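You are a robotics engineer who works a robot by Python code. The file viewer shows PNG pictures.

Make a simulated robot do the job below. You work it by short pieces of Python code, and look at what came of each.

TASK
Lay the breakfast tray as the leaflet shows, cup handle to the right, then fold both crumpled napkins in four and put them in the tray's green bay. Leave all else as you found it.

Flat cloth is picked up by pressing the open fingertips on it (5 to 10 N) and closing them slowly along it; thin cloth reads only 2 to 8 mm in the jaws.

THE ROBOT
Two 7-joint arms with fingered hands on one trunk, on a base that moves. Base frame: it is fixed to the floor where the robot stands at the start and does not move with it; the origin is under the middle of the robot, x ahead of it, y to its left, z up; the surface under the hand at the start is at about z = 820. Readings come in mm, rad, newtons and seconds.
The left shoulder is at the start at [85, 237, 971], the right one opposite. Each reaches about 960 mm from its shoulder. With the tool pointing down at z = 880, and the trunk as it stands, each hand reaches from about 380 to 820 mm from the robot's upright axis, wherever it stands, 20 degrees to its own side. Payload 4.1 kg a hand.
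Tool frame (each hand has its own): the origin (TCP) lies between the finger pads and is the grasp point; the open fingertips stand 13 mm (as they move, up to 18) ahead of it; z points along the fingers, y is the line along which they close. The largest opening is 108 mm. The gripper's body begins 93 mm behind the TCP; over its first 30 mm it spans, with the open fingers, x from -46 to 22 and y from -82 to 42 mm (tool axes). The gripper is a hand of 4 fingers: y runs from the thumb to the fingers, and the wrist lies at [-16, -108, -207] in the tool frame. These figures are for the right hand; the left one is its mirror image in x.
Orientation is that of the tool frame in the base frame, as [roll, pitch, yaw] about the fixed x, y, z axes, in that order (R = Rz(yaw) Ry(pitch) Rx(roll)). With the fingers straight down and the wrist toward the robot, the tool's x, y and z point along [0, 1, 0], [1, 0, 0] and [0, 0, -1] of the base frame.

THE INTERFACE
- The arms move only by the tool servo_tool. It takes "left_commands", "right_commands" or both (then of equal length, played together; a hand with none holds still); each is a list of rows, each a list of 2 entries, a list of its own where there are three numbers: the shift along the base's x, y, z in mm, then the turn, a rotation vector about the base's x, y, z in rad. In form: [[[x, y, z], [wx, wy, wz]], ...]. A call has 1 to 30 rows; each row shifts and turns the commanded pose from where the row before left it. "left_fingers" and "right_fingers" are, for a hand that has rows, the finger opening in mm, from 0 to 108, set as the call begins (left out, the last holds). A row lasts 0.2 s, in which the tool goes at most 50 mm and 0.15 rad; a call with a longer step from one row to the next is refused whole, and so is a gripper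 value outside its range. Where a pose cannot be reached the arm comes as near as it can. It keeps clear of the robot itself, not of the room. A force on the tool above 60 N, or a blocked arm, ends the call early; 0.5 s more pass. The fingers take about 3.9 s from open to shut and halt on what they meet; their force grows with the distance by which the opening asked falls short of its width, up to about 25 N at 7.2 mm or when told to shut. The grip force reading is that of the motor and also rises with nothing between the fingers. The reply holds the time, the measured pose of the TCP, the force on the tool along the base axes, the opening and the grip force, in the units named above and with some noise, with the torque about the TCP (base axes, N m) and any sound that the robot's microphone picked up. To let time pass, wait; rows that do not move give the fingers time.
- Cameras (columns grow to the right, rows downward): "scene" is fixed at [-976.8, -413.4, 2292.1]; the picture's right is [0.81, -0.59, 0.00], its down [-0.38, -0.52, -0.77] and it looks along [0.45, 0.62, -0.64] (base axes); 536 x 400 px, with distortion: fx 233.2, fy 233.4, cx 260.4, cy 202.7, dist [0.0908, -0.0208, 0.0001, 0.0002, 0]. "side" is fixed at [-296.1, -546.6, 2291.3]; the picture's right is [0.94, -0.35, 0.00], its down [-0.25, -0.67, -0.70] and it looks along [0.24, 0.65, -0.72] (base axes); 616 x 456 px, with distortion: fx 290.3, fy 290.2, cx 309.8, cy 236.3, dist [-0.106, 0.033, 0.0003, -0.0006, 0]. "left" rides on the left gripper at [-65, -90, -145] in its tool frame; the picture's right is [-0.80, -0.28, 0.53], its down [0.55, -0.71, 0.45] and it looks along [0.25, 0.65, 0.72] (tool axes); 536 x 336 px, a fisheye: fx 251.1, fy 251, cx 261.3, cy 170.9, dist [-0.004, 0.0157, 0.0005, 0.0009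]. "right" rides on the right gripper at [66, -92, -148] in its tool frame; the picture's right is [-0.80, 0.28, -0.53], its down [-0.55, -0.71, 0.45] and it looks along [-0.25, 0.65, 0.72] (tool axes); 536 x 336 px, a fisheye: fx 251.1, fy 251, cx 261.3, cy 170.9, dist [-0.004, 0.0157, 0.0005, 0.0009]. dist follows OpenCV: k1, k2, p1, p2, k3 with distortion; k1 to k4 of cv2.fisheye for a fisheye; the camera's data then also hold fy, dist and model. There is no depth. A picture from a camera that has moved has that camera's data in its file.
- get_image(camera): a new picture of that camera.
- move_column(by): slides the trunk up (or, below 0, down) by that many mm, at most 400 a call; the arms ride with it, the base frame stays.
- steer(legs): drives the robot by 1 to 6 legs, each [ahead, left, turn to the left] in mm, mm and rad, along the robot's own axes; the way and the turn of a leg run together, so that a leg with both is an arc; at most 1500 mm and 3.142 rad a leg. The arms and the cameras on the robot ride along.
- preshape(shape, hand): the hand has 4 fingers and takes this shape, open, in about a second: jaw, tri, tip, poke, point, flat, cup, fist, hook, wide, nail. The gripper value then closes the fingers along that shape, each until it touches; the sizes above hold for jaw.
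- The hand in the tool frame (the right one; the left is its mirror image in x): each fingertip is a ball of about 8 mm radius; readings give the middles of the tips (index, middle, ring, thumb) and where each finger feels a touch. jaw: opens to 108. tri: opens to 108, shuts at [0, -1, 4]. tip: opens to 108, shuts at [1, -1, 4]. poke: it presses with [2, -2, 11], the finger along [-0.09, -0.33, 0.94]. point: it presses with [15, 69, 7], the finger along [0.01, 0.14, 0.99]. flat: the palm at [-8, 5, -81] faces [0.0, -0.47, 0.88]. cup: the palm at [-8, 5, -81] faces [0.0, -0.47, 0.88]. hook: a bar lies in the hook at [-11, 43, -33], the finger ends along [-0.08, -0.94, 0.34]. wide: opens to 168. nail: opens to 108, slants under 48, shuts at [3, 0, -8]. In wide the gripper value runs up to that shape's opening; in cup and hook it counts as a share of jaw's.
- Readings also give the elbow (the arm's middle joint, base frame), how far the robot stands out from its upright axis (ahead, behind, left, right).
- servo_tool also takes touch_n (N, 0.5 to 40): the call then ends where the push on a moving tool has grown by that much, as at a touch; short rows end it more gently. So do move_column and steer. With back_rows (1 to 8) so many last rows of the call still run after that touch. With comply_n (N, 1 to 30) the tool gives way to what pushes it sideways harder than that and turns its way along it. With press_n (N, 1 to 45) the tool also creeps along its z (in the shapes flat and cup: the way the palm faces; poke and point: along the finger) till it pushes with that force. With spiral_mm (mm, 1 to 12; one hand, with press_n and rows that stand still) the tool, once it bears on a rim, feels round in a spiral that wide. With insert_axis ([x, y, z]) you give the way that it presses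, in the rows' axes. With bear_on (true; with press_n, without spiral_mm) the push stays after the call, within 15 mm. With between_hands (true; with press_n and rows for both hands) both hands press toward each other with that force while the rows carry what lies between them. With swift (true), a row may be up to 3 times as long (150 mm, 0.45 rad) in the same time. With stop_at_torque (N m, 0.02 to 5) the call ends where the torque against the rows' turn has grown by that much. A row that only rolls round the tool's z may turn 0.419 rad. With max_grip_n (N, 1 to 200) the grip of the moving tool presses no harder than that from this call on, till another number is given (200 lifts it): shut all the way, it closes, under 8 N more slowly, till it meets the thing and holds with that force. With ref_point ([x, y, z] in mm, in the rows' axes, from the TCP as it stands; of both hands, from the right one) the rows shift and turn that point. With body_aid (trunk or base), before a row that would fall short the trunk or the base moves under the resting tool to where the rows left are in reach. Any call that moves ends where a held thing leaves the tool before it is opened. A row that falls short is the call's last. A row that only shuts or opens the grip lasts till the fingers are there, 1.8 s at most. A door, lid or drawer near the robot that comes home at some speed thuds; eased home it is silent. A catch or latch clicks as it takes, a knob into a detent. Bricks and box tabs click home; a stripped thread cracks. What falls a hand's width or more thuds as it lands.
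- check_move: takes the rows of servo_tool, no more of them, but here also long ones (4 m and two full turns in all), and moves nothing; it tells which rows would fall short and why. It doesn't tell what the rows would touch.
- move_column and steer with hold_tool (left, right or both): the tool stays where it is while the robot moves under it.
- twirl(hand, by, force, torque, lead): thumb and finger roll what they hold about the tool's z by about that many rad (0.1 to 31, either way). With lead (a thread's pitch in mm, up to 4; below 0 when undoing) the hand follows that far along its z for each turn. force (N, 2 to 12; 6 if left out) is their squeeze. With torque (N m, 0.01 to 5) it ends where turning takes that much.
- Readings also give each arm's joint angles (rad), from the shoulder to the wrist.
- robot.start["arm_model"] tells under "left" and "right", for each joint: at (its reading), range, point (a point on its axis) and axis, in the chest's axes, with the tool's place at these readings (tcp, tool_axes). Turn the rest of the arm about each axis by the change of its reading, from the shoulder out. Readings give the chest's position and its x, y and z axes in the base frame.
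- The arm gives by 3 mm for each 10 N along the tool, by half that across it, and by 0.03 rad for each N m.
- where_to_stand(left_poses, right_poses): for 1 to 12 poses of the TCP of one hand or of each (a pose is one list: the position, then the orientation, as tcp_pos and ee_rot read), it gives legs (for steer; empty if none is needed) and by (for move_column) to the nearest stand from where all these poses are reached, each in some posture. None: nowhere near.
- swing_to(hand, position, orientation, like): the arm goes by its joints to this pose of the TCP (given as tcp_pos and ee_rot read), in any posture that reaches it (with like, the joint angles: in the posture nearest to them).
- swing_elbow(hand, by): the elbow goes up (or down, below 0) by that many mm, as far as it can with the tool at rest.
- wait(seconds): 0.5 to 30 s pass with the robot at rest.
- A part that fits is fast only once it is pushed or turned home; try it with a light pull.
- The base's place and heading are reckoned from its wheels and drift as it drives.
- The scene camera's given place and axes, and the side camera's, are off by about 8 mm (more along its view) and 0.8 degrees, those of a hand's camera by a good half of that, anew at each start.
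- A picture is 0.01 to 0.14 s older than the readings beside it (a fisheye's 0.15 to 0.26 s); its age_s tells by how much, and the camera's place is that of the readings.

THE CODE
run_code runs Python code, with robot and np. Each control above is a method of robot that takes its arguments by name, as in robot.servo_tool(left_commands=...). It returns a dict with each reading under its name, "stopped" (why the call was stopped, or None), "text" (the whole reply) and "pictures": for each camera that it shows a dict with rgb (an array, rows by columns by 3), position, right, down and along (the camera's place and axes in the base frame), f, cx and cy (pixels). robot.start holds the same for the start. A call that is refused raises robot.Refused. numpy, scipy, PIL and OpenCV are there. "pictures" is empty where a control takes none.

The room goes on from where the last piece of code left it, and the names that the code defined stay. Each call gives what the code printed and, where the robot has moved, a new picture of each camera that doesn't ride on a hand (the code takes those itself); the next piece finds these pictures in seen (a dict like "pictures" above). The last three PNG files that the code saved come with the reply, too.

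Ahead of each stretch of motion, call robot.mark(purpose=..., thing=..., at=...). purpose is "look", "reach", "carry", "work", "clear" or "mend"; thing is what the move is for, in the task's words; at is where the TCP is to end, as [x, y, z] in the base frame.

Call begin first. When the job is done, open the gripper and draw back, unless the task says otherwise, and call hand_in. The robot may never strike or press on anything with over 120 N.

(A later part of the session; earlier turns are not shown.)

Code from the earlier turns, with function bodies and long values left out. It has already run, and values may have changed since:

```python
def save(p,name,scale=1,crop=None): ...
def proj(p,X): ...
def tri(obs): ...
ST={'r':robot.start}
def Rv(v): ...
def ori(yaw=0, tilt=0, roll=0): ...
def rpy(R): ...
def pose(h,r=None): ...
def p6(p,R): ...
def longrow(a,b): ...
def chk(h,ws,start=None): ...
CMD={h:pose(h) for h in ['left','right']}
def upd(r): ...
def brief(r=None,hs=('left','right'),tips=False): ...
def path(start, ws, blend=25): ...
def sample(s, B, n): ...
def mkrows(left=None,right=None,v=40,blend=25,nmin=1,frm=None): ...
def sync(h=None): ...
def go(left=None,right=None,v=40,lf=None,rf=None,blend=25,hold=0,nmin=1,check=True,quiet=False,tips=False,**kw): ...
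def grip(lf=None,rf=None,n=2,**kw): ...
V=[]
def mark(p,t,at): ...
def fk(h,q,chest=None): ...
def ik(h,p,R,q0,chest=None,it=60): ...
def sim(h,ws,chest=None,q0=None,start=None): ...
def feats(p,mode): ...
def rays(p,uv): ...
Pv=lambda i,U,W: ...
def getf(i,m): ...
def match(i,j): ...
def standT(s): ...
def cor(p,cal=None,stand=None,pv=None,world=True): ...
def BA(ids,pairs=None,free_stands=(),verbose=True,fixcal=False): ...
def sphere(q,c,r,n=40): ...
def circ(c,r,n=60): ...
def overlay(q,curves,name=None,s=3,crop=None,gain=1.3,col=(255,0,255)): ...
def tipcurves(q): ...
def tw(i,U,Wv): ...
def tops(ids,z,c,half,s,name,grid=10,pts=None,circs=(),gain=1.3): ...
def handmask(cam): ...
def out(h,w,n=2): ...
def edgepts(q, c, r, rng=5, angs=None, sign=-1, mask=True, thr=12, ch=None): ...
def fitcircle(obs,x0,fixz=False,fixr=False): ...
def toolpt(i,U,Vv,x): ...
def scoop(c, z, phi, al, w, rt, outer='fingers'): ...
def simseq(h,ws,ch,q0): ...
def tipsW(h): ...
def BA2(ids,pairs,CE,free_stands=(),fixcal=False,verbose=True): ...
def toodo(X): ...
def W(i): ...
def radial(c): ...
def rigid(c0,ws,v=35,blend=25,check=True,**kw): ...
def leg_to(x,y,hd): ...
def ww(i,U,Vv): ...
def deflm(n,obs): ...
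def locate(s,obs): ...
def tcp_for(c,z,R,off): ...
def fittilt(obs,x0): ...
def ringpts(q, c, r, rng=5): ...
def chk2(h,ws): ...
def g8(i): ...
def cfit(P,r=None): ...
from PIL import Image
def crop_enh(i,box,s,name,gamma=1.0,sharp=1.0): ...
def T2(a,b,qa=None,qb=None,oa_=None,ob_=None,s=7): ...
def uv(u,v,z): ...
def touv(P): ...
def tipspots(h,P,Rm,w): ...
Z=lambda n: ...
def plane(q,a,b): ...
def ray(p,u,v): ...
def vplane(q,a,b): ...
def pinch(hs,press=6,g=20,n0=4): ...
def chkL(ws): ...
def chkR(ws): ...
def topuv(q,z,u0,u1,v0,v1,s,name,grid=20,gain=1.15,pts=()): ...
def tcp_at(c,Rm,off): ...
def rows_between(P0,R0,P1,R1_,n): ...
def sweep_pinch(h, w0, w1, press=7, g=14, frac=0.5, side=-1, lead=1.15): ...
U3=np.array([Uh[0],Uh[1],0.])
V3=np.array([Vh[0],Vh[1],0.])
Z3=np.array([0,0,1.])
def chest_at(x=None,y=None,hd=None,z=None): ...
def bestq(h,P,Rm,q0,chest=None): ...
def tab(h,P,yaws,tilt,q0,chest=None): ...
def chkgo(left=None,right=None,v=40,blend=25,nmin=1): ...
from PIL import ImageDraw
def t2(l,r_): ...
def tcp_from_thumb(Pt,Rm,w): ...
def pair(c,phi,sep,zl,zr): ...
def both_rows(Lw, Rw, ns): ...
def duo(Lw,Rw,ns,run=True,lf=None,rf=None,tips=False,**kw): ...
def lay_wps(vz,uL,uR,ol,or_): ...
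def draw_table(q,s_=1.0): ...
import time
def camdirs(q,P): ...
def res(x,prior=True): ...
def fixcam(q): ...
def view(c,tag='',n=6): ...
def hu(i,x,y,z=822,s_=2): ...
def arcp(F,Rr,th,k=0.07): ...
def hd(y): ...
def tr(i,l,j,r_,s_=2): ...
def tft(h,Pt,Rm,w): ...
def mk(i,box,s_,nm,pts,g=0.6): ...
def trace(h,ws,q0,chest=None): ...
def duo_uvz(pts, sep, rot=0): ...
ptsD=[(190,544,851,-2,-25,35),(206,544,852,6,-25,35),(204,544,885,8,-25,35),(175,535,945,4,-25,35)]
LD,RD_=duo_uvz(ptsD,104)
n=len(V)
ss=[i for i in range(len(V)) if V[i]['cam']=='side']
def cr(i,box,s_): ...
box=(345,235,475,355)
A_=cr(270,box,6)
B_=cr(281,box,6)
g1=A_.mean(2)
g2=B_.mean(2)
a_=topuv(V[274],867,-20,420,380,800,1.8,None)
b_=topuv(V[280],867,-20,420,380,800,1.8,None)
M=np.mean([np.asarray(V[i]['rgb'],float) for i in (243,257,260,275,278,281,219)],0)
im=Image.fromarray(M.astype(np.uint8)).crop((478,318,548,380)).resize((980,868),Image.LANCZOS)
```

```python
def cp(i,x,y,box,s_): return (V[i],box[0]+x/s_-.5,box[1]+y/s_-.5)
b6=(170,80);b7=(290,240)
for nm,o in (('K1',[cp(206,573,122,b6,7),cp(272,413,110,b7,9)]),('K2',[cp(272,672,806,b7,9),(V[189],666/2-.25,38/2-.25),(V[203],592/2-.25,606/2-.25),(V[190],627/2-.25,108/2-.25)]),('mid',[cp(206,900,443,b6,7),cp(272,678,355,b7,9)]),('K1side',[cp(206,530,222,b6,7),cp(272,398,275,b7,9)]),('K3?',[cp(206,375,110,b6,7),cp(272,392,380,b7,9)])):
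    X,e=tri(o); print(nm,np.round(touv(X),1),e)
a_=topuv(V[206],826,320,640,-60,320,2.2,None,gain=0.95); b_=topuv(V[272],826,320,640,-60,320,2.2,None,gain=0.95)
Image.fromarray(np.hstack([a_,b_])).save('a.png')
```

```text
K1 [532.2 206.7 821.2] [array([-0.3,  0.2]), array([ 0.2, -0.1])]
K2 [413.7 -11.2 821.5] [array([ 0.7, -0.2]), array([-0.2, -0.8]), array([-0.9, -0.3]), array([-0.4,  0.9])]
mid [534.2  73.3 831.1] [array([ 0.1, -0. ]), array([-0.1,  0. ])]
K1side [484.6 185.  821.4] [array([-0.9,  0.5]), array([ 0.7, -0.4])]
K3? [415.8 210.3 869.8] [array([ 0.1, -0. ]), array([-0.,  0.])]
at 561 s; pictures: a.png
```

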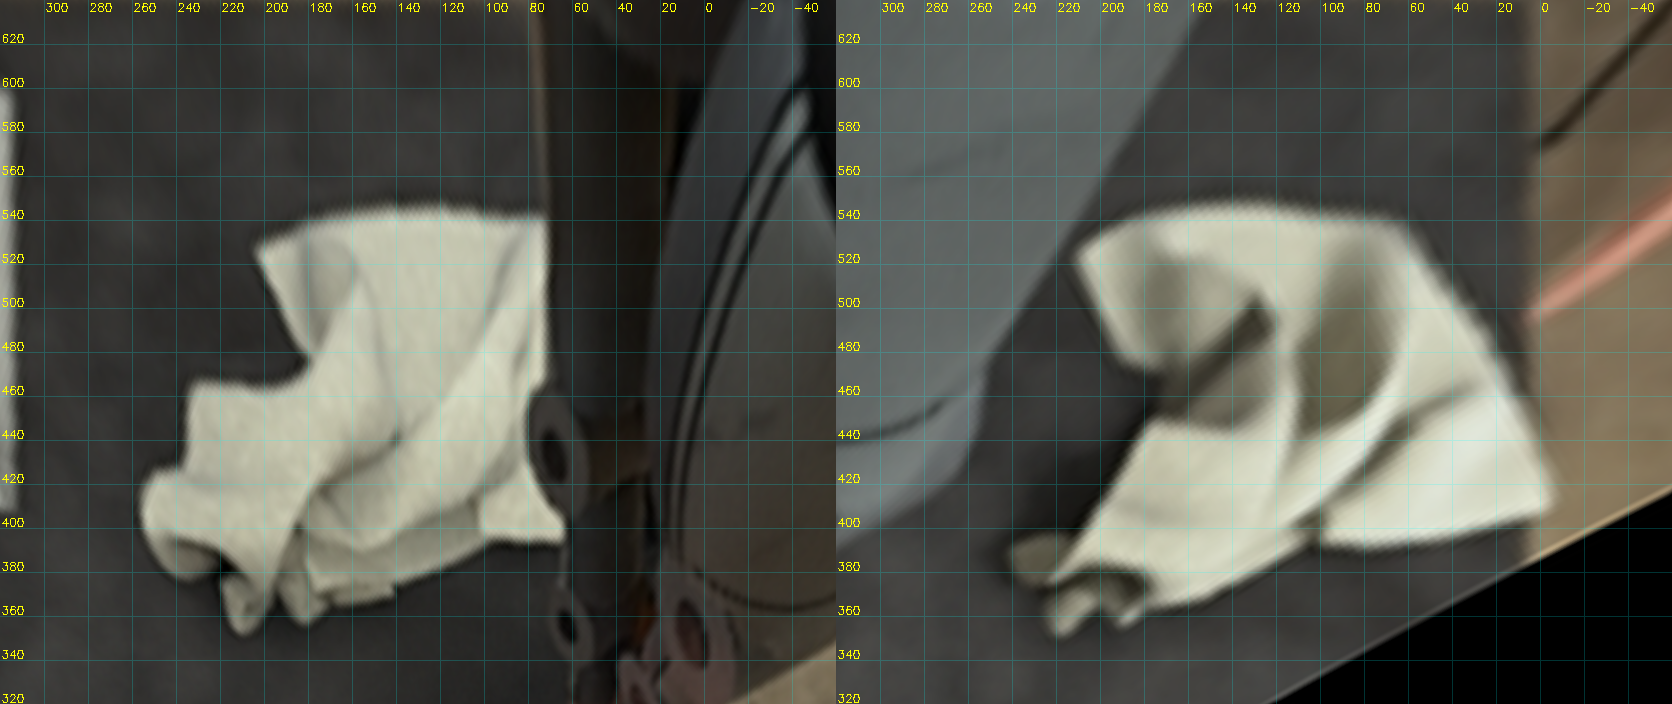

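```python
b0=np.array(ST['r']['robot x, y, heading']); print(touv(np.r_[b0[:2],0]))
qR=np.array(ST['r']['right_joint angles']); print(qR)
def base_uv(u_,v_,hd_,z=1281):
    P_=uv(u_,v_,0); return chest_at(P_[0],P_[1],np.radians(hd_),z)
seeds=[qR,np.array([0.5,1.0,-0.6,1.3,-2.2,0.5,-2.9]),np.array([0.2,0.9,-0.6,1.3,-2.6,-0.5,-2.7])]
def bestm(h,P_,R_,seeds,ch):
    o=[bestq(h,P_,R_,s,ch) for s in seeds]; o=[x for x in o if x[1]<2]
    if not o: return 'X'
    x=max(o,key=lambda x:x[2]); return '%.2f(j%d)'%(x[2],x[3])
qU=np.array([0.8,0.9,-0.7,1.3,0.9,-1.0,0.2])
for (u_,v_,hd_,z_) in ((-300,386,10,1281),(-230,386,10,1281),(-230,386,10,1150),(-250,386,30,1281),(-250,386,30,1150)):
    ch=base_uv(u_,v_,hd_,z_)
    print((u_,v_,hd_,z_))
    for tl in (28,45):
        print('  tilt',tl,'now ',[ (yw,bestm('right',uv(414,-6,826),ori(yw,tl),seeds,ch)) for yw in (30,45,60,80)])
        print('  tilt',tl,'unwound',[ (yw,bestm('right',uv(414,-6,826),ori(yw,tl),[qU],ch)) for yw in (30,45,60,80)])
```

```text
[-499.1  393.2    0. ]
[ 1.237  0.37  -1.161  1.354 -2.4    1.061 -2.276]
(-300, 386, 10, 1281)
  tilt 28 now  [(30, '0.47(j5)'), (45, '0.45(j5)'), (60, '0.45(j5)'), (80, 'X')]
  tilt 28 unwound [(30, '1.07(j4)'), (45, '1.10(j5)'), (60, '0.86(j5)'), (80, 'X')]
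  tilt 45 now  [(30, '0.35(j7)'), (45, '0.45(j5)'), (60, '0.20(j4)'), (80, 'X')]
  tilt 45 unwound [(30, '1.14(j2)'), (45, '0.72(j5)'), (60, '0.68(j4)'), (80, 'X')]
(-230, 386, 10, 1281)
  tilt 28 now  [(30, '0.42(j7)'), (45, '0.45(j5)'), (60, '0.45(j5)'), (80, '0.36(j5)')]
  tilt 28 unwound [(30, '0.89(j4)'), (45, '0.92(j4)'), (60, '0.82(j5)'), (80, '0.70(j5)')]
  tilt 45 now  [(30, '0.29(j7)'), (45, '0.45(j5)'), (60, '0.45(j5)'), (80, 'X')]
  tilt 45 unwound [(30, '0.94(j4)'), (45, '0.92(j5)'), (60, '0.70(j5)'), (80, '0.32(j6)')]
(-230, 386, 10, 1150)
  tilt 28 now  [(30, '0.45(j7)'), (45, '0.45(j5)'), (60, '0.41(j5)'), (80, '0.28(j5)')]
  tilt 28 unwound [(30, '0.58(j4)'), (45, '0.67(j4)'), (60, '0.86(j4)'), (80, '0.77(j6)')]
  tilt 45 now  [(30, '0.37(j7)'), (45, '0.46(j5)'), (60, '0.45(j5)'), (80, '0.45(j5)')]
  tilt 45 unwound [(30, '0.63(j4)'), (45, '0.73(j4)'), (60, '0.90(j5)'), (80, '0.63(j6)')]
(-250, 386, 30, 1281)
  tilt 28 now  [(30, '0.42(j7)'), (45, '0.47(j5)'), (60, '0.45(j5)'), (80, '0.45(j5)')]
  tilt 28 unwound [(30, '0.78(j4)'), (45, '0.85(j4)'), (60, '1.12(j4)'), (80, '0.72(j5)')]
  tilt 45 now  [(30, '0.30(j7)'), (45, '0.44(j7)'), (60, '0.45(j5)'), (80, '0.22(j4)')]
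  tilt 45 unwound [(30, '0.82(j1)'), (45, '1.00(j4)'), (60, '1.03(j6)'), (80, '0.50(j6)')]
(-250, 386, 30, 1150)
  tilt 28 now  [(30, '0.45(j7)'), (45, '0.51(j5)'), (60, '0.45(j5)'), (80, '0.28(j5)')]
  tilt 28 unwound [(30, '0.50(j4)'), (45, '0.59(j4)'), (60, '0.78(j4)'), (80, '0.51(j5)')]
  tilt 45 now  [(30, '0.38(j7)'), (45, '0.50(j5)'), (60, '0.46(j5)'), (80, '0.45(j5)')]
  tilt 45 unwound [(30, '0.60(j4)'), (45, '0.72(j4)'), (60, '0.96(j1)'), (80, '0.59(j6)')]
at 561 s; pictures: none, as the robot has not moved
```

```python
print('foot',hu(241,905,630,0),hu(241,932,632,0),hu(208,810,580,0),hu(208,785,578,0),hu(205,742,555,0),hu(202,785,492,0))
print('base outline z=250',[hu(235,x,y,250) for x,y in ((1056,417),(962,462),(915,565),(950,660))])
print('base outline z=150',[hu(235,x,y,150) for x,y in ((1056,417),(962,462),(915,565),(950,660))])
print(tr(235,(962,462),230,(1030,572)) if 0 else '')
print(ST['r']['stands out'])
s_=robot.get_image(camera='scene')['pictures']['scene']; 
Image.fromarray(np.asarray(s_['rgb'])).crop((270,170,536,400)).resize((1064,920),Image.BICUBIC).save('a.png')
```

```text
foot [65.1 68.9  0. ] [20.4 49.7  0. ] [29.8 51.7  0. ] [80.4 52.1  0. ] [33.7 44.9  0. ] [38.6 45.9  0. ]
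base outline z=250 [array([-416.3,  132.3,  250. ]), array([-239. ,  278.5,  250. ]), array([-216.3,  488.5,  250. ]), array([-356. ,  620.7,  250. ])]
base outline z=150 [array([-451.7,   86.8,  150. ]), array([-256.8,  247.3,  150. ]), array([-232.,  478.,  150.]), array([-385.4,  623.2,  150. ])]

[730.0, 290.0, 590.0, 340.0]
at 561 s; pictures: a.png
```

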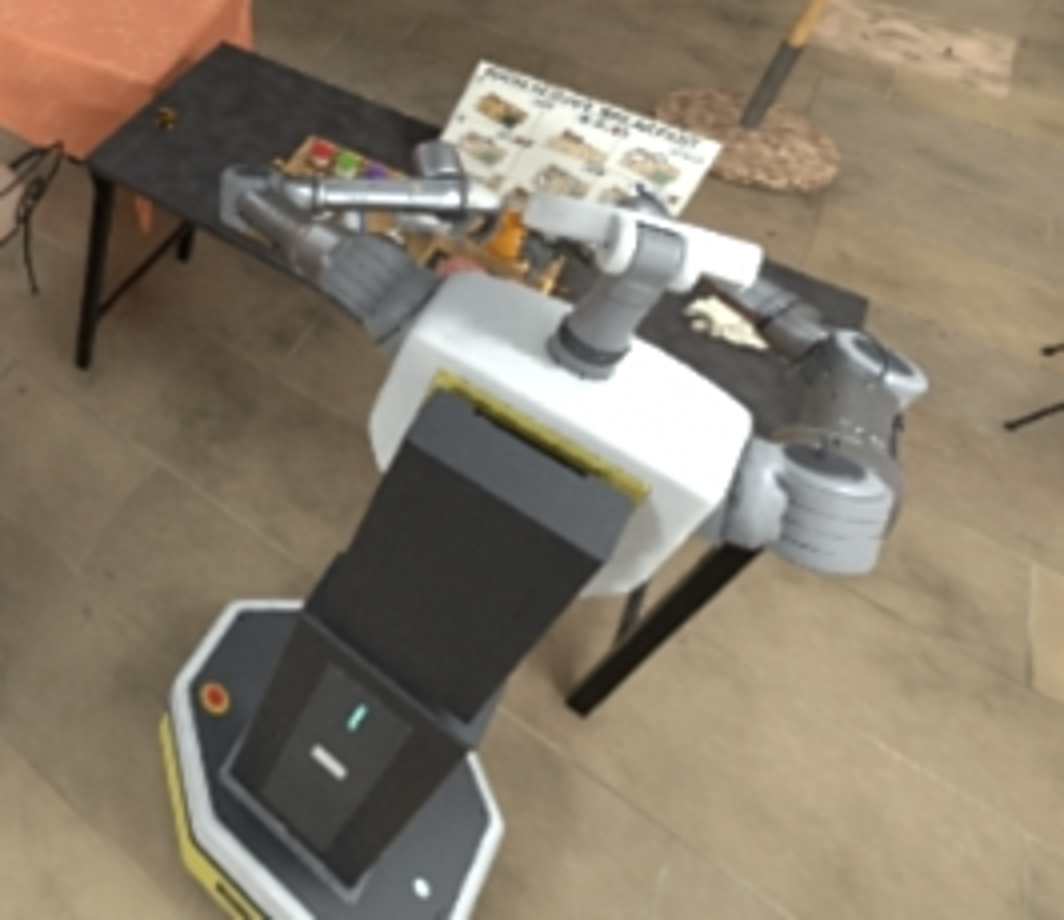

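```python
sync()
Lw=[(uv(140,560,985),ori(-25,3)),(uv(50,440,1005),ori(-30,2)),(uv(-25,340,1005),ori(-35,0))]
Rw=[(uv(150,410,985),ori(35,5)),(uv(135,215,990),ori(38,12)),(uv(125,0,935),ori(46,24))]
duo(Lw,Rw,[3,5,7],run=False)
mark('reach','cream napkin',uv(365,-10,935))
r=duo(Lw,Rw,[3,5,7],lf=40,rf=50)
r=upd(robot.steer(legs=[[240,0,0]])); ST['stand']=5; sync(); brief(r)
for h in ('left','right'): print(touv(pose(h)[0]))
time.sleep(0.5)
view('left','l',6); view('right','r',6)
n=len(V); print(n)
draw_table(V[n-2],2).save('a.png'); draw_table(V[n-1],2).save('b.png')
```

```text
n 15 {'left': (np.float64(38.0), np.float64(0.019)), 'right': (np.float64(46.6), np.float64(0.039))} sep [108, 115, 130, 146, 163, 182, 202, 223, 245, 266, 287, 308, 330, 351, 369, 378]
every row is in reach
t 565.5 stopped: None | base [-38.4, -303.2, 0.174] chest z 1281.4
  left [ 436.  -252.6 1004.9] rot [ -0.1  -0.2 -34.8] F [1.2, 2.3, 2.5] T [-0.05, 0.3, -0.21] w 37.9 g 0.0 q [0.833, 0.539, -1.058, 2.354, 0.579, -1.543, 0.874] elb [268.0, 125.0, 1075.0]
  right [ 655.2 -552.8  934.9] rot [  0.  -23.9  45.8] F [-1.3, 2.3, -3.6] T [0.22, -0.65, -0.14] w 48.6 g 0.1 q [1.45, 1.319, -2.166, 1.51, -2.098, -0.422, -2.498] elb [360.0, -788.0, 1350.0]
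   > left joints allow a turn about the tool's z of: [4.189, -0.698]
   > right joints allow a turn about the tool's z of: [0.175, -1.571]
  uv left [ -24.9  340.7 1004.9] err [-0.1  0.7 -0.1]
  uv right [1.247e+02 4.000e-01 9.349e+02] err [-0.4  0.4 -0.1]
t 567.7 stopped: None | base [193.6, -265.8, 0.173] chest z 1281.6
  left [ 669.9 -213.3 1006. ] rot [  0.   -0.2 -35. ] F [1.3, 0.0, 2.0] T [0.24, 0.4, 0.0] w 37.9 g 0.1 q [0.833, 0.538, -1.058, 2.358, 0.579, -1.546, 0.878] elb [506.0, 165.0, 1075.0]
  right [ 889.4 -513.6  936.5] rot [ -0.1 -24.   45.7] F [-0.4, 1.5, -3.7] T [0.42, -0.51, -0.04] w 48.6 g 0.0 q [1.452, 1.321, -2.166, 1.513, -2.098, -0.422, -2.499] elb [595.0, -748.0, 1351.0]
[ 212.   328.9 1006. ]
[361.9 -11.6 936.5]
284
at 568 s; pictures: scene, side, a.png, b.png
```

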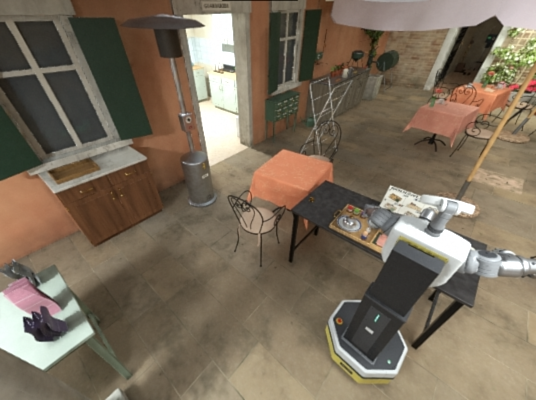

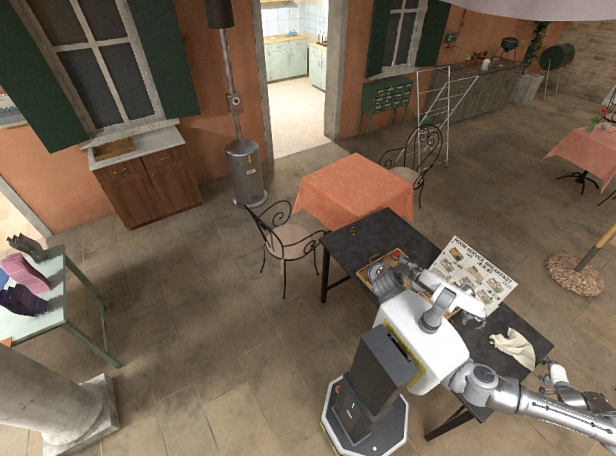

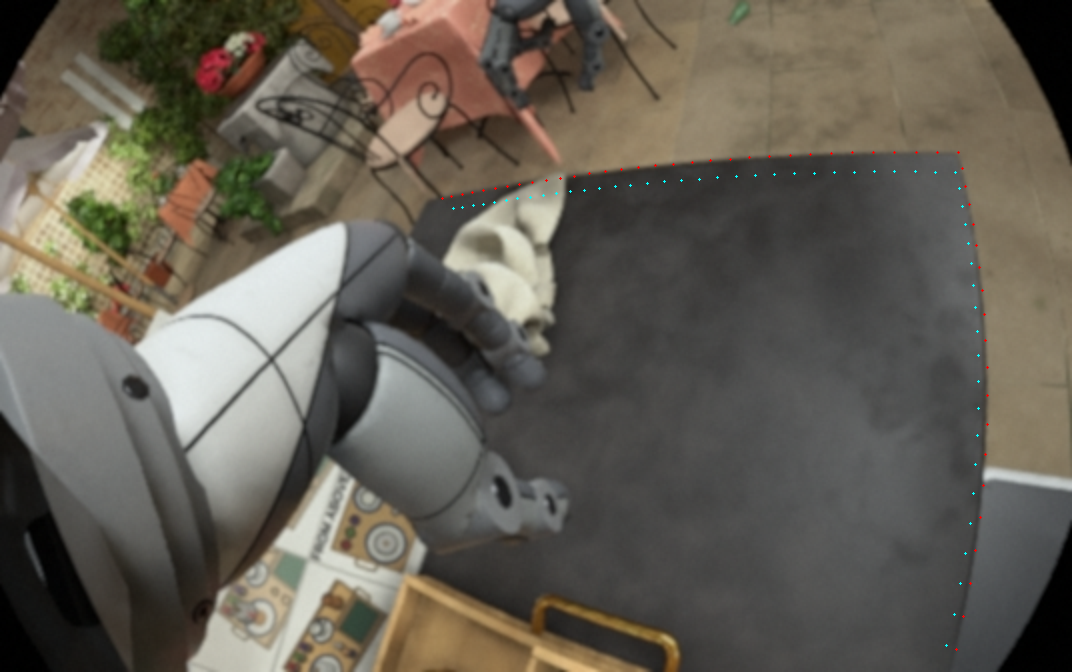

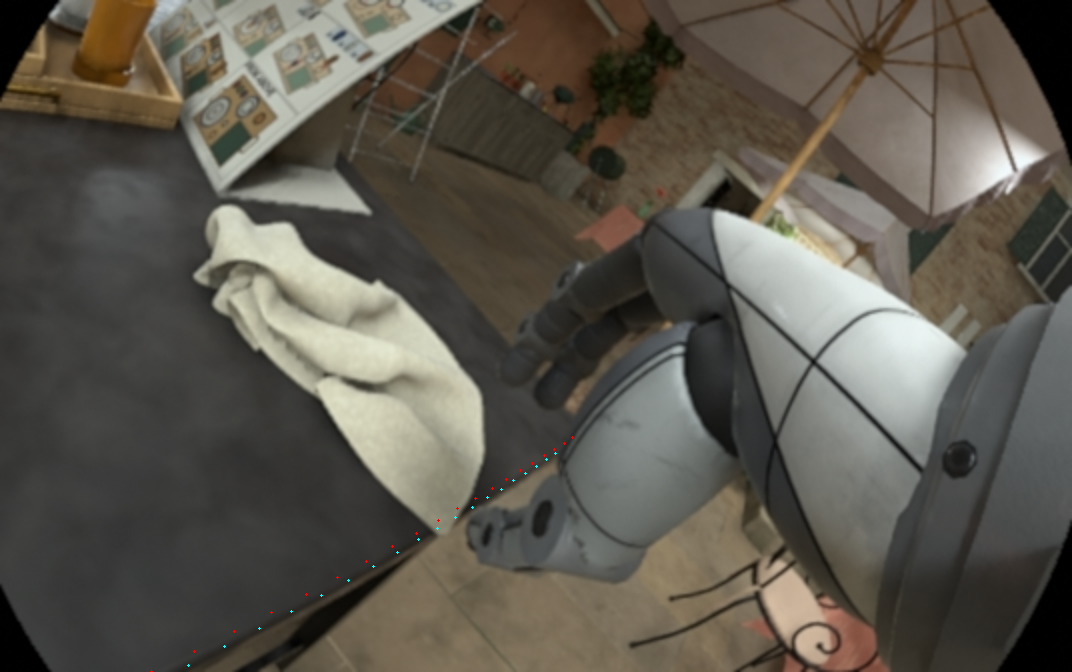

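```python
view('left','l',14); view('right','r',14); n=len(V); print(n)
print(touv(V[n-1]['position']))
crop_enh(n-1,(180,220,270,300),10,'a.png',0.8,1.2); crop_enh(n-2,(240,65,320,125),12,'b.png',0.8,1.2)
for i,box,s_,nm in ((n-1,(180,220),10,'a.png'),(n-2,(240,65),12,'b.png')):
    im=Image.open(nm); d=ImageDraw.Draw(im)
    for v_,z_,col in ((0,820,'red'),(0,795,'cyan'),(-10,820,'yellow')):
        for u_ in range(300,560,20):
            q_=(proj(V[i],uv(u_,v_,z_))-box+.5)*s_; d.ellipse([q_[0]-2,q_[1]-2,q_[0]+2,q_[1]+2],fill=col)
    im.save(nm)
print(tr(n-2,(565,174),n-1,(444,536)))
```

```text
286
[ 208.4  -36.2 1033.9]
(array([418.8,  -9.5, 816. ]), np.float64(0.4))
at 568 s; pictures: a.png, b.png
```

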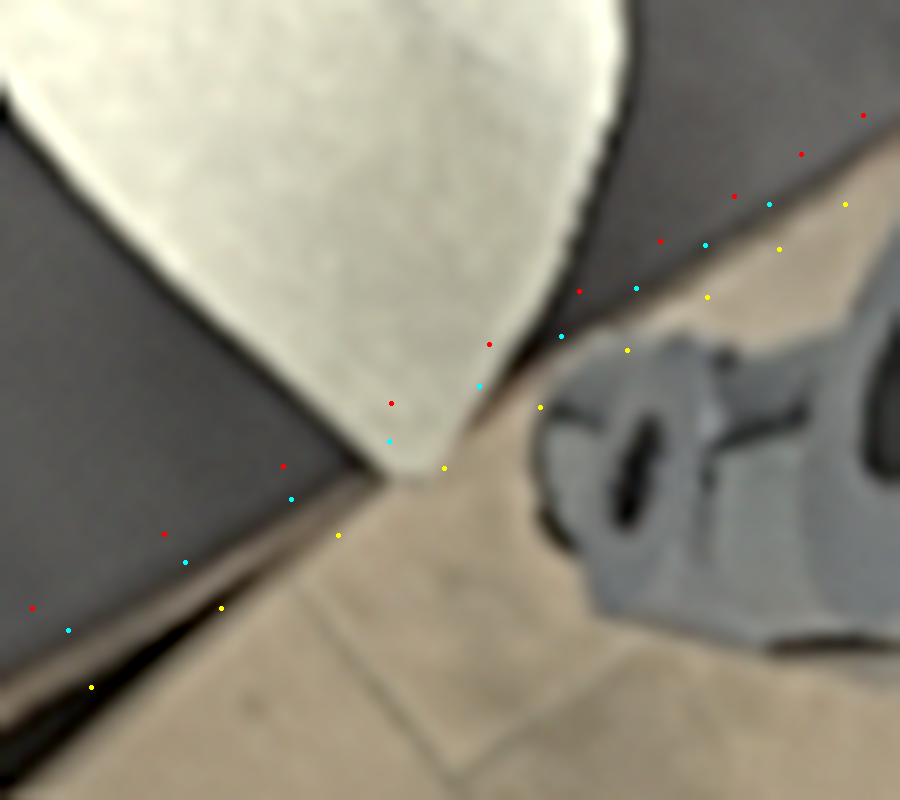

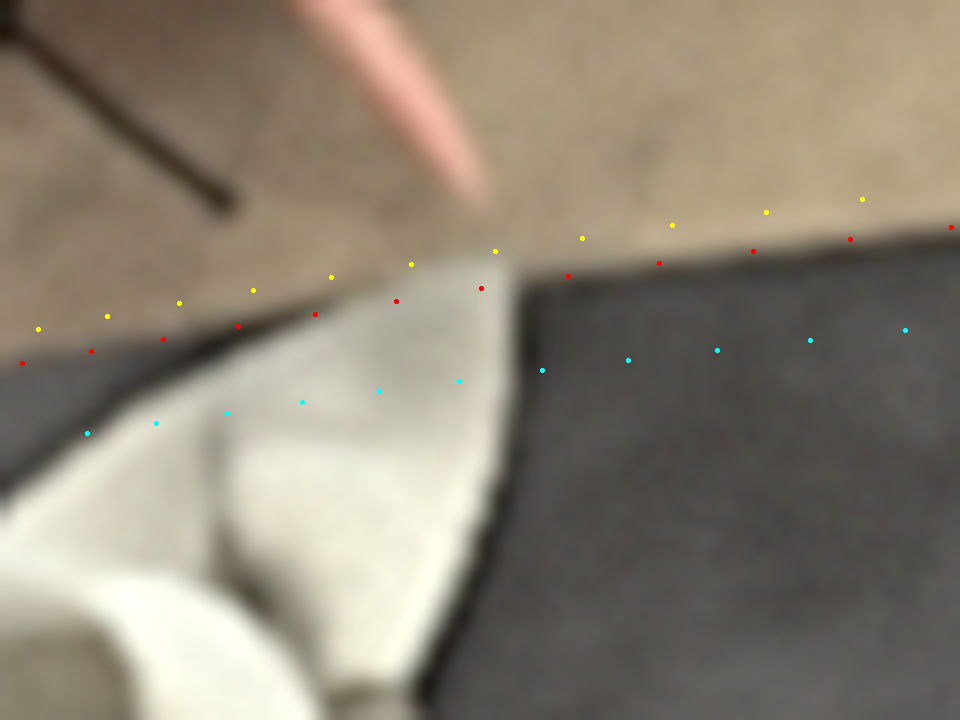

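```python
Rq=ori(62,38); dq=hd(62)
fm=uv(419,-10,833.5)+40*dq
Pq=fm-Rq@np.array([0,35,4.3])
print(touv(Pq))
ws=[(Pq+40*Z3-8*dq,ori(60,36)),(Pq,Rq)]
duo(None,ws,[5,4],run=False)
mark('reach','cream napkin',Pq)
r=duo(None,ws,[5,4],rf=54,tips=True)
print([np.round(touv(t),1) for t in tipsW('right')])
time.sleep(0.6)
view('left','l',8); view('right','r',8); n=len(V); print(n)
save(V[n-1],'a.png',2); crop_enh(n-2,(220,40,340,130),8,'b.png',0.7,1.2)
```

```text
[425.3  -2.6 815.3]
n 9 {'right': (np.float64(28.2), np.float64(0.076))} sep None
every row is in reach
t 570.0 stopped: None | base [193.5, -265.9, 0.173] chest z 1281.5
  right [ 950.8 -490.7  813.6] rot [  0.4 -38.1  61.7] F [-0.7, 0.1, -1.0] T [0.27, -0.38, 0.13] w 52.8 g 0.0 q [1.042, 0.833, -2.018, 0.586, -2.3, -1.11, -2.262] elb [647.0, -646.0, 1165.0]
    tips [[8.7, 34.9, 5.2], [-9.3, 34.8, 5.5], [-26.8, -8.4, -59.6], [-2.1, -34.9, 2.8]]
   > right joints allow a turn about the tool's z of: [1.222, -0.175]
  uv right [426.7  -2.4 813.6] err [ 1.3  0.5 -1.7]
[array([440.1,  26.5, 831.1]), array([453.9,  14.9, 830.7]), array([419.2, -52.9, 855.2]), array([411.5, -23.3, 789.9])]
288
at 570 s; pictures: scene, side, a.png, b.png
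```

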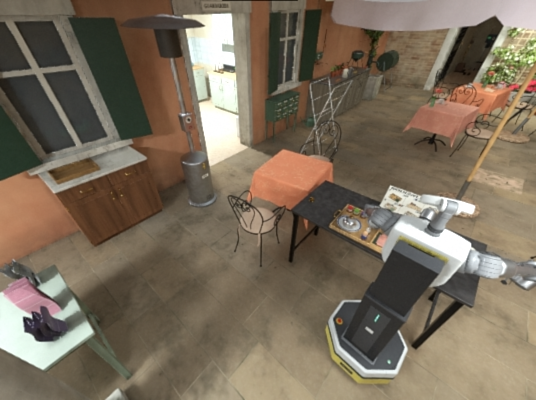

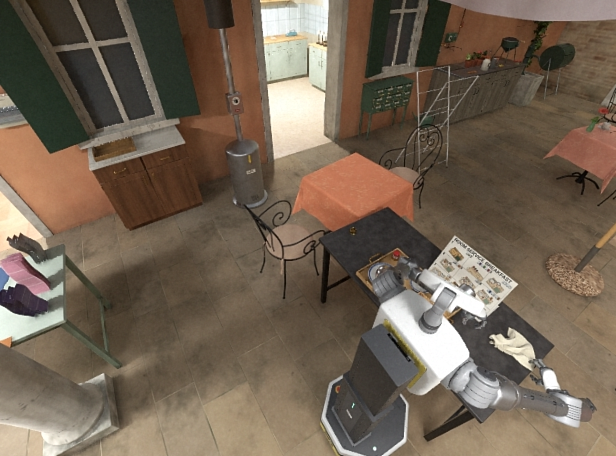

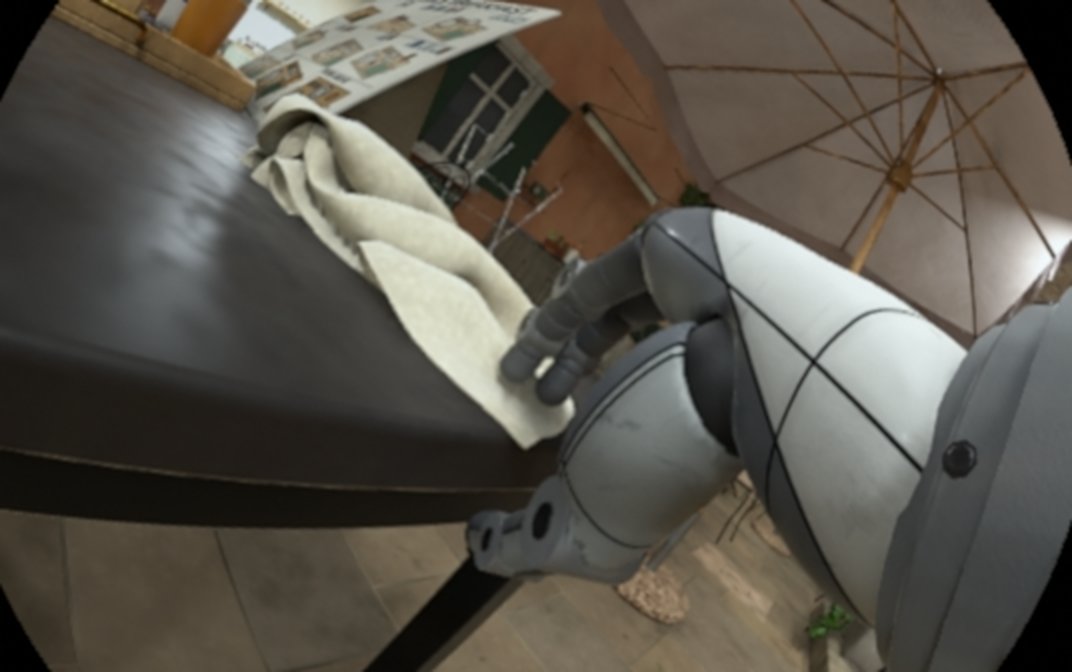

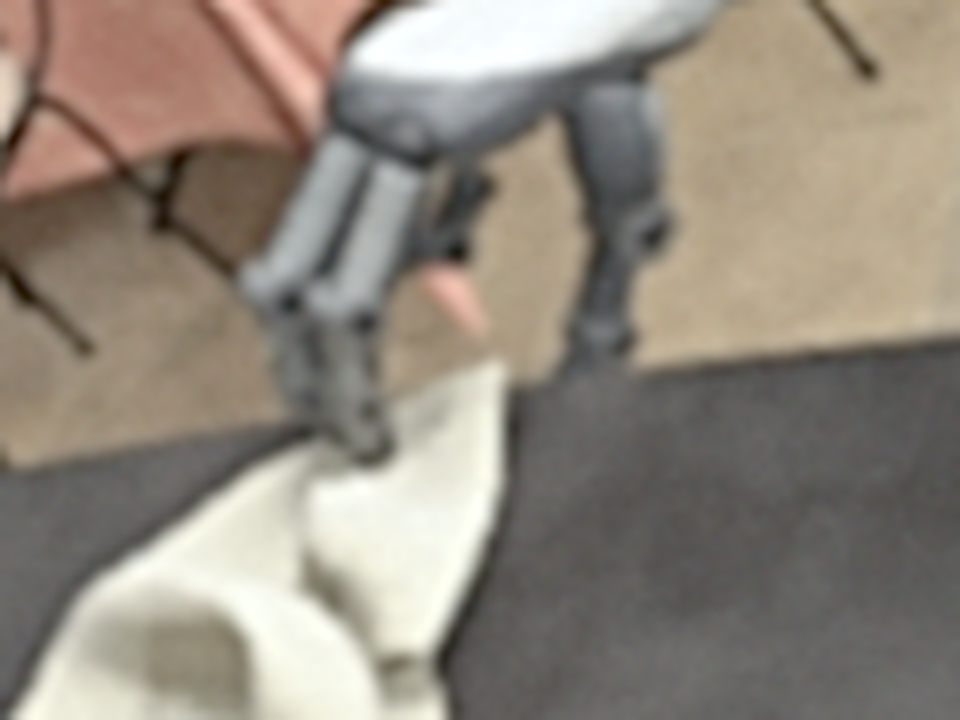

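```python
sync('right')
P_=CMD['right'][0]+5.3*Z3-8*dq-2*U3
mark('work','cream napkin',P_)
r=duo(None,[(P_,Rq)],[4],rf=34,tips=True)
print([np.round(touv(t),1) for t in tipsW('right')])
time.sleep(0.8)
view('left','l',8); view('right','r',8); n=len(V); print(n)
crop_enh(n-1,(180,130,340,300),6,'a.png',0.8,1.0); crop_enh(n-2,(220,40,340,130),8,'b.png',0.7,1.2)
```

```text
t 571.1 stopped: None | base [193.5, -265.9, 0.173] chest z 1281.4
  right [ 945.4 -498.5  818.7] rot [ -0.2 -38.   62. ] F [-0.3, 0.5, -1.6] T [0.34, -0.26, 0.18] w 32.5 g 0.0 q [1.052, 0.869, -2.021, 0.641, -2.295, -1.101, -2.29] elb [645.0, -656.0, 1175.0]
    tips [[9.0, 23.4, 4.5], [-9.4, 23.9, 3.7], [-26.8, -8.4, -59.6], [-1.9, -25.5, 3.2]]
   > right joints allow a turn about the tool's z of: [1.222, -0.349]
  uv right [419.8  -8.9 818.7] err [ 0.3 -0.3 -0.2]
[array([426.7,  13.1, 829.5]), array([440.6,   1.1, 830.5]), array([411.9, -59.1, 860.6]), array([409.5, -23.9, 800.5])]
290
at 571 s; pictures: scene, side, a.png, b.png
```

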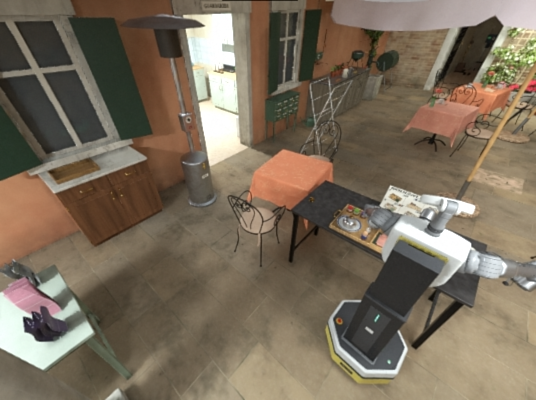

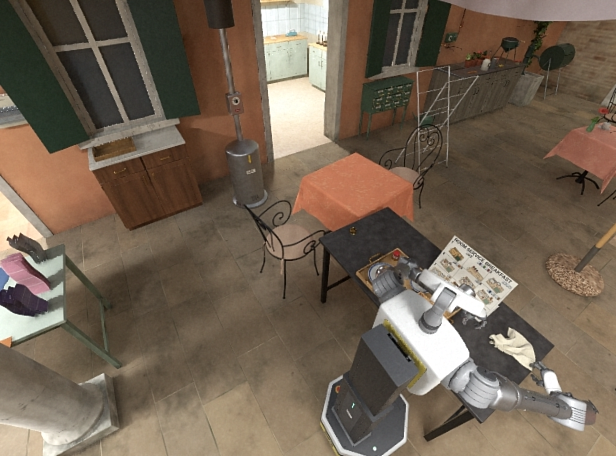

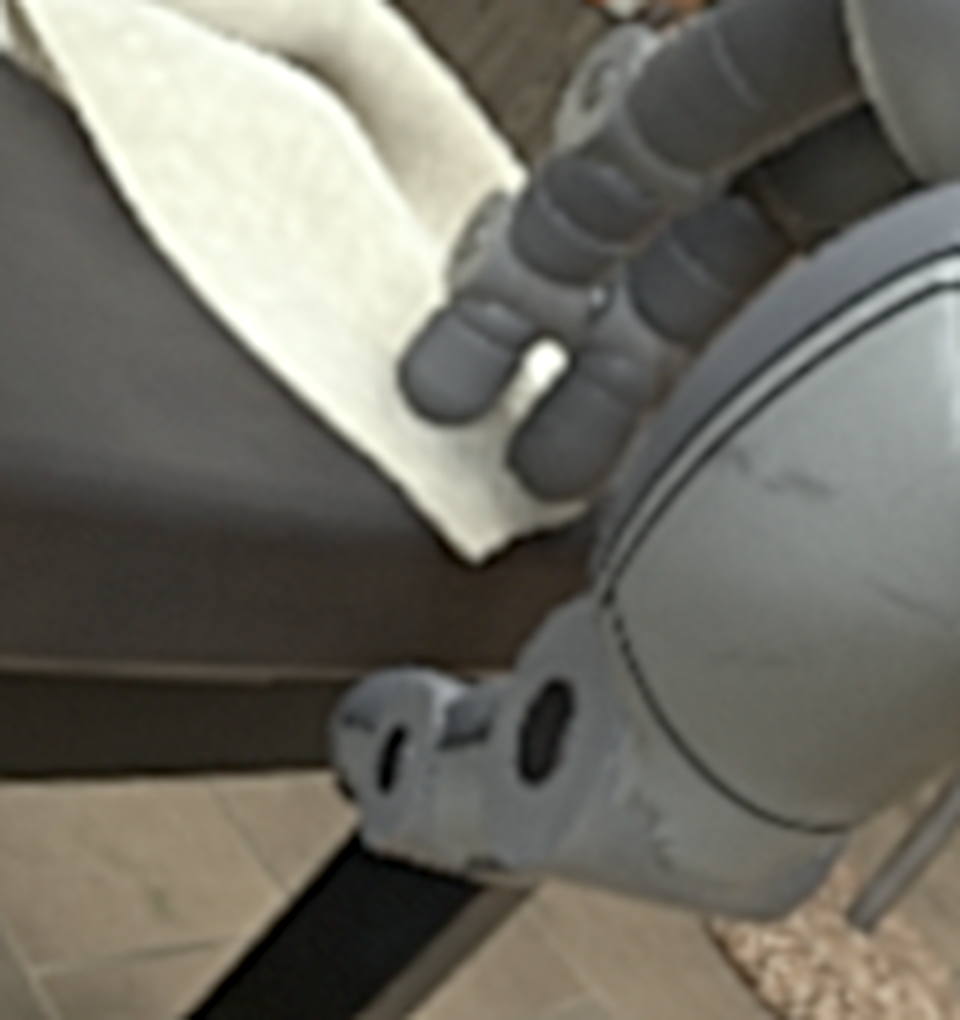

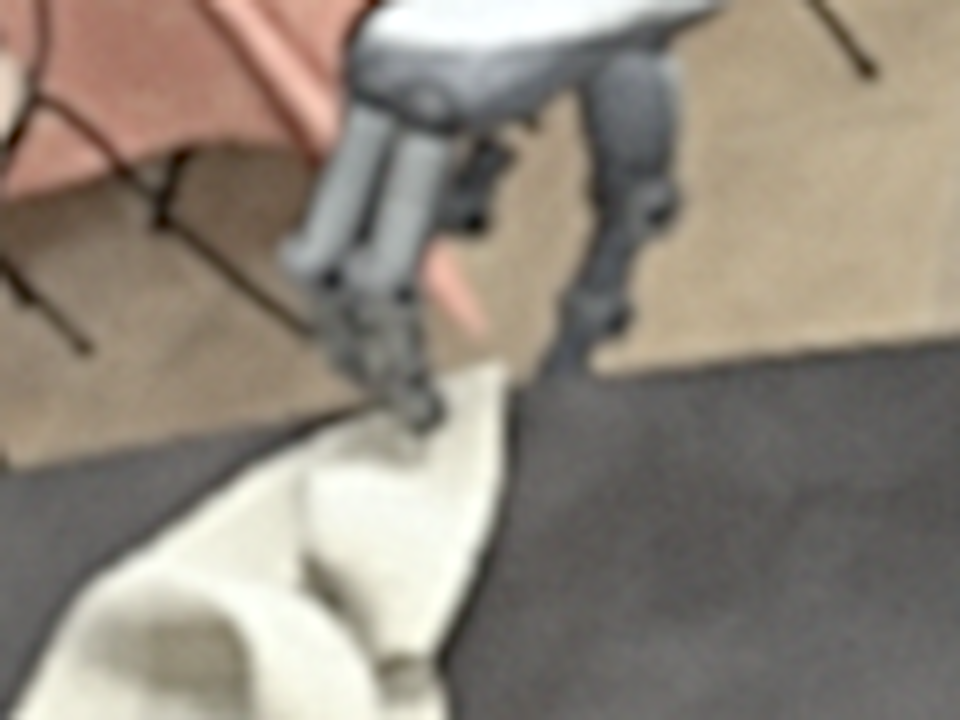

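```python
r=upd(robot.servo_tool(right_commands=Z(2),press_n=4)); print([np.round(touv(t),1) for t in tipsW('right')], r['right_force'])
rows=[[list(map(float,-1*U3-4*V3)),[0,0,0]]]*3
r=upd(robot.servo_tool(right_commands=rows,press_n=4)); brief(r,['right'],True); sync('right')
print([np.round(touv(t),1) for t in tipsW('right')])
time.sleep(0.8)
view('left','l',8); view('right','r',8); n=len(V); print(n)
crop_enh(n-1,(180,130,340,300),6,'a.png',0.8,1.0); crop_enh(n-2,(220,40,340,130),8,'b.png',0.7,1.2)
```

```text
[array([428.5,  15.5, 827.4]), array([442.5,   4.7, 828.9]), array([413.9, -56.9, 858.3]), array([411.5, -21.5, 798.7])] [-0.9, 0.0, -0.8]
t 573.0 stopped: None | base [193.5, -265.9, 0.173] chest z 1281.5
  right [ 948.1 -505.8  814.9] rot [ -0.2 -38.4  62. ] F [-1.8, 1.7, 1.3] T [0.84, -0.54, -0.08] w 36.4 g 0.2 q [1.026, 0.843, -2.012, 0.562, -2.306, -1.141, -2.26] elb [643.0, -651.0, 1163.0]
    tips [[10.6, 26.0, 4.3], [-9.1, 27.0, 4.8], [-26.8, -8.4, -59.6], [-2.0, -25.2, 2.9]]
   > right joints allow a turn about the tool's z of: [1.222, -0.175]
[array([427.7,   7.9, 827.7]), array([443.4,  -4.1, 827.9]), array([412.8, -67.1, 856.5]), array([410.8, -31.5, 797. ])]
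292
at 574 s; pictures: scene, side, a.png, b.png
```

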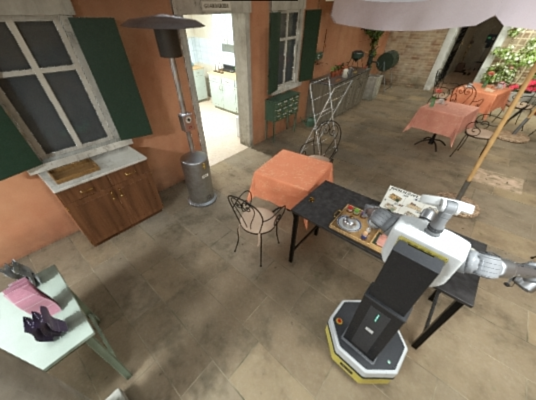

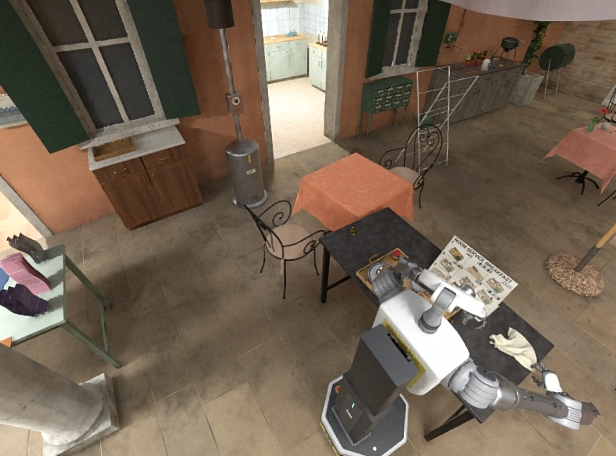

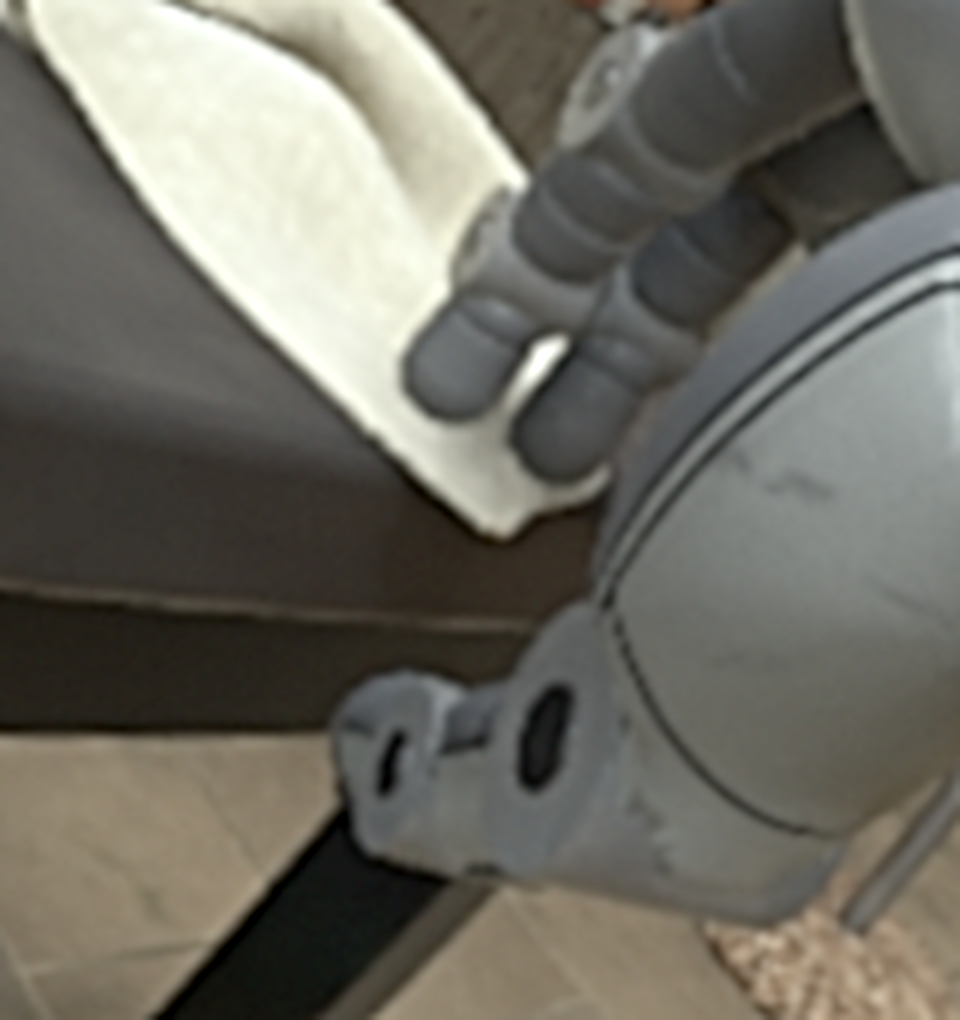

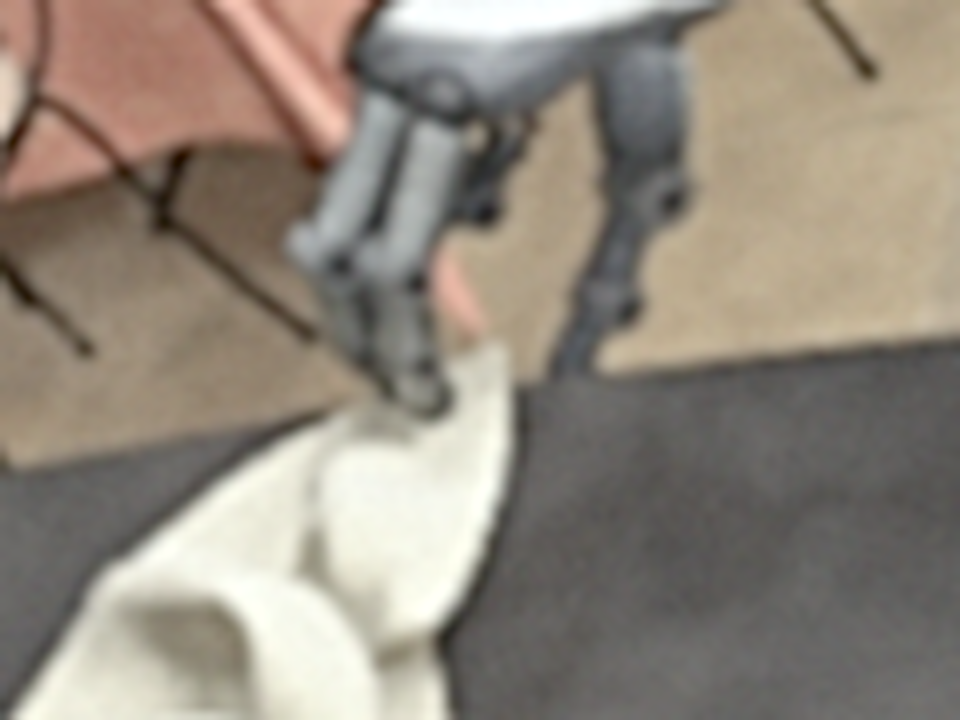

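```python
X,e=tri([cp(290,495,342,(220,40),8),cp(291,498,540,(180,130),6)]); print(touv(X),e)
P0=CMD['right'][0]
Pt=tft('right',uv(419,-14,802),Rq,36)
ws=[(P0+4*Z3,Rq),(Pt,Rq)]
r=duo(None,ws,[1,3])
print([np.round(touv(t),1) for t in tipsW('right')])
ws=[(tft('right',uv(418.5,-14,820),Rq,18),Rq)]
r=duo(None,ws,[4],rf=18,tips=True)
print([np.round(touv(t),1) for t in tipsW('right')])
time.sleep(0.8)
view('left','l',8); view('right','r',8); n=len(V); print(n)
crop_enh(n-1,(180,130,340,300),6,'a.png',0.8,1.0); crop_enh(n-2,(220,40,340,130),8,'b.png',0.7,1.2)
```

```text
[421.1 -18.1 819.4] [array([0.5, 0.5]), array([ 2.3, -0.9])]
t 574.8 stopped: None | base [193.5, -265.9, 0.173] chest z 1281.4
  right [ 952.4 -487.2  817.6] rot [  0.  -37.4  62.3] F [0.5, -0.9, -2.6] T [0.55, -0.51, 0.31] w 33.8 g 0.1 q [1.061, 0.84, -2.023, 0.611, -2.311, -1.093, -2.264] elb [649.0, -646.0, 1172.0]
   > right_touch: [-, -, -, [2.6, -20.5, 6.7]]
   > right joints allow a turn about the tool's z of: [1.222, -0.349]
  uv right [4.291e+02 7.000e-01 8.176e+02] err [-0.2 -1.  -2.8]
[array([436.1,  23.3, 829.2]), array([449.6,  10.2, 829.1]), array([421.9, -49.4, 859.9]), array([419.4, -14.8, 800.1])]
t 576.1 stopped: None | base [193.5, -265.9, 0.173] chest z 1281.4
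  right [ 948.2 -496.2  828.2] rot [  0.  -37.4  62.3] F [-0.8, 0.0, -3.7] T [0.75, -0.47, 0.01] w 21.8 g 0.1 q [1.079, 0.883, -2.03, 0.67, -2.309, -1.086, -2.278] elb [648.0, -658.0, 1185.0]
    tips [[9.0, 16.0, 3.6], [-8.5, 16.1, 3.7], [-26.8, -8.4, -59.6], [-1.4, -20.4, 3.6]]
   > right joints allow a turn about the tool's z of: [1.222, -0.349]
  uv right [423.   -7.2 828.2] err [-0.2 -0.7 -2.5]
[array([425.7,  10. , 835.1]), array([439.2,  -1.2, 835. ]), array([415.9, -57.3, 870.5]), array([415.1, -18.8, 813. ])]
294
at 577 s; pictures: scene, side, a.png, b.png
```

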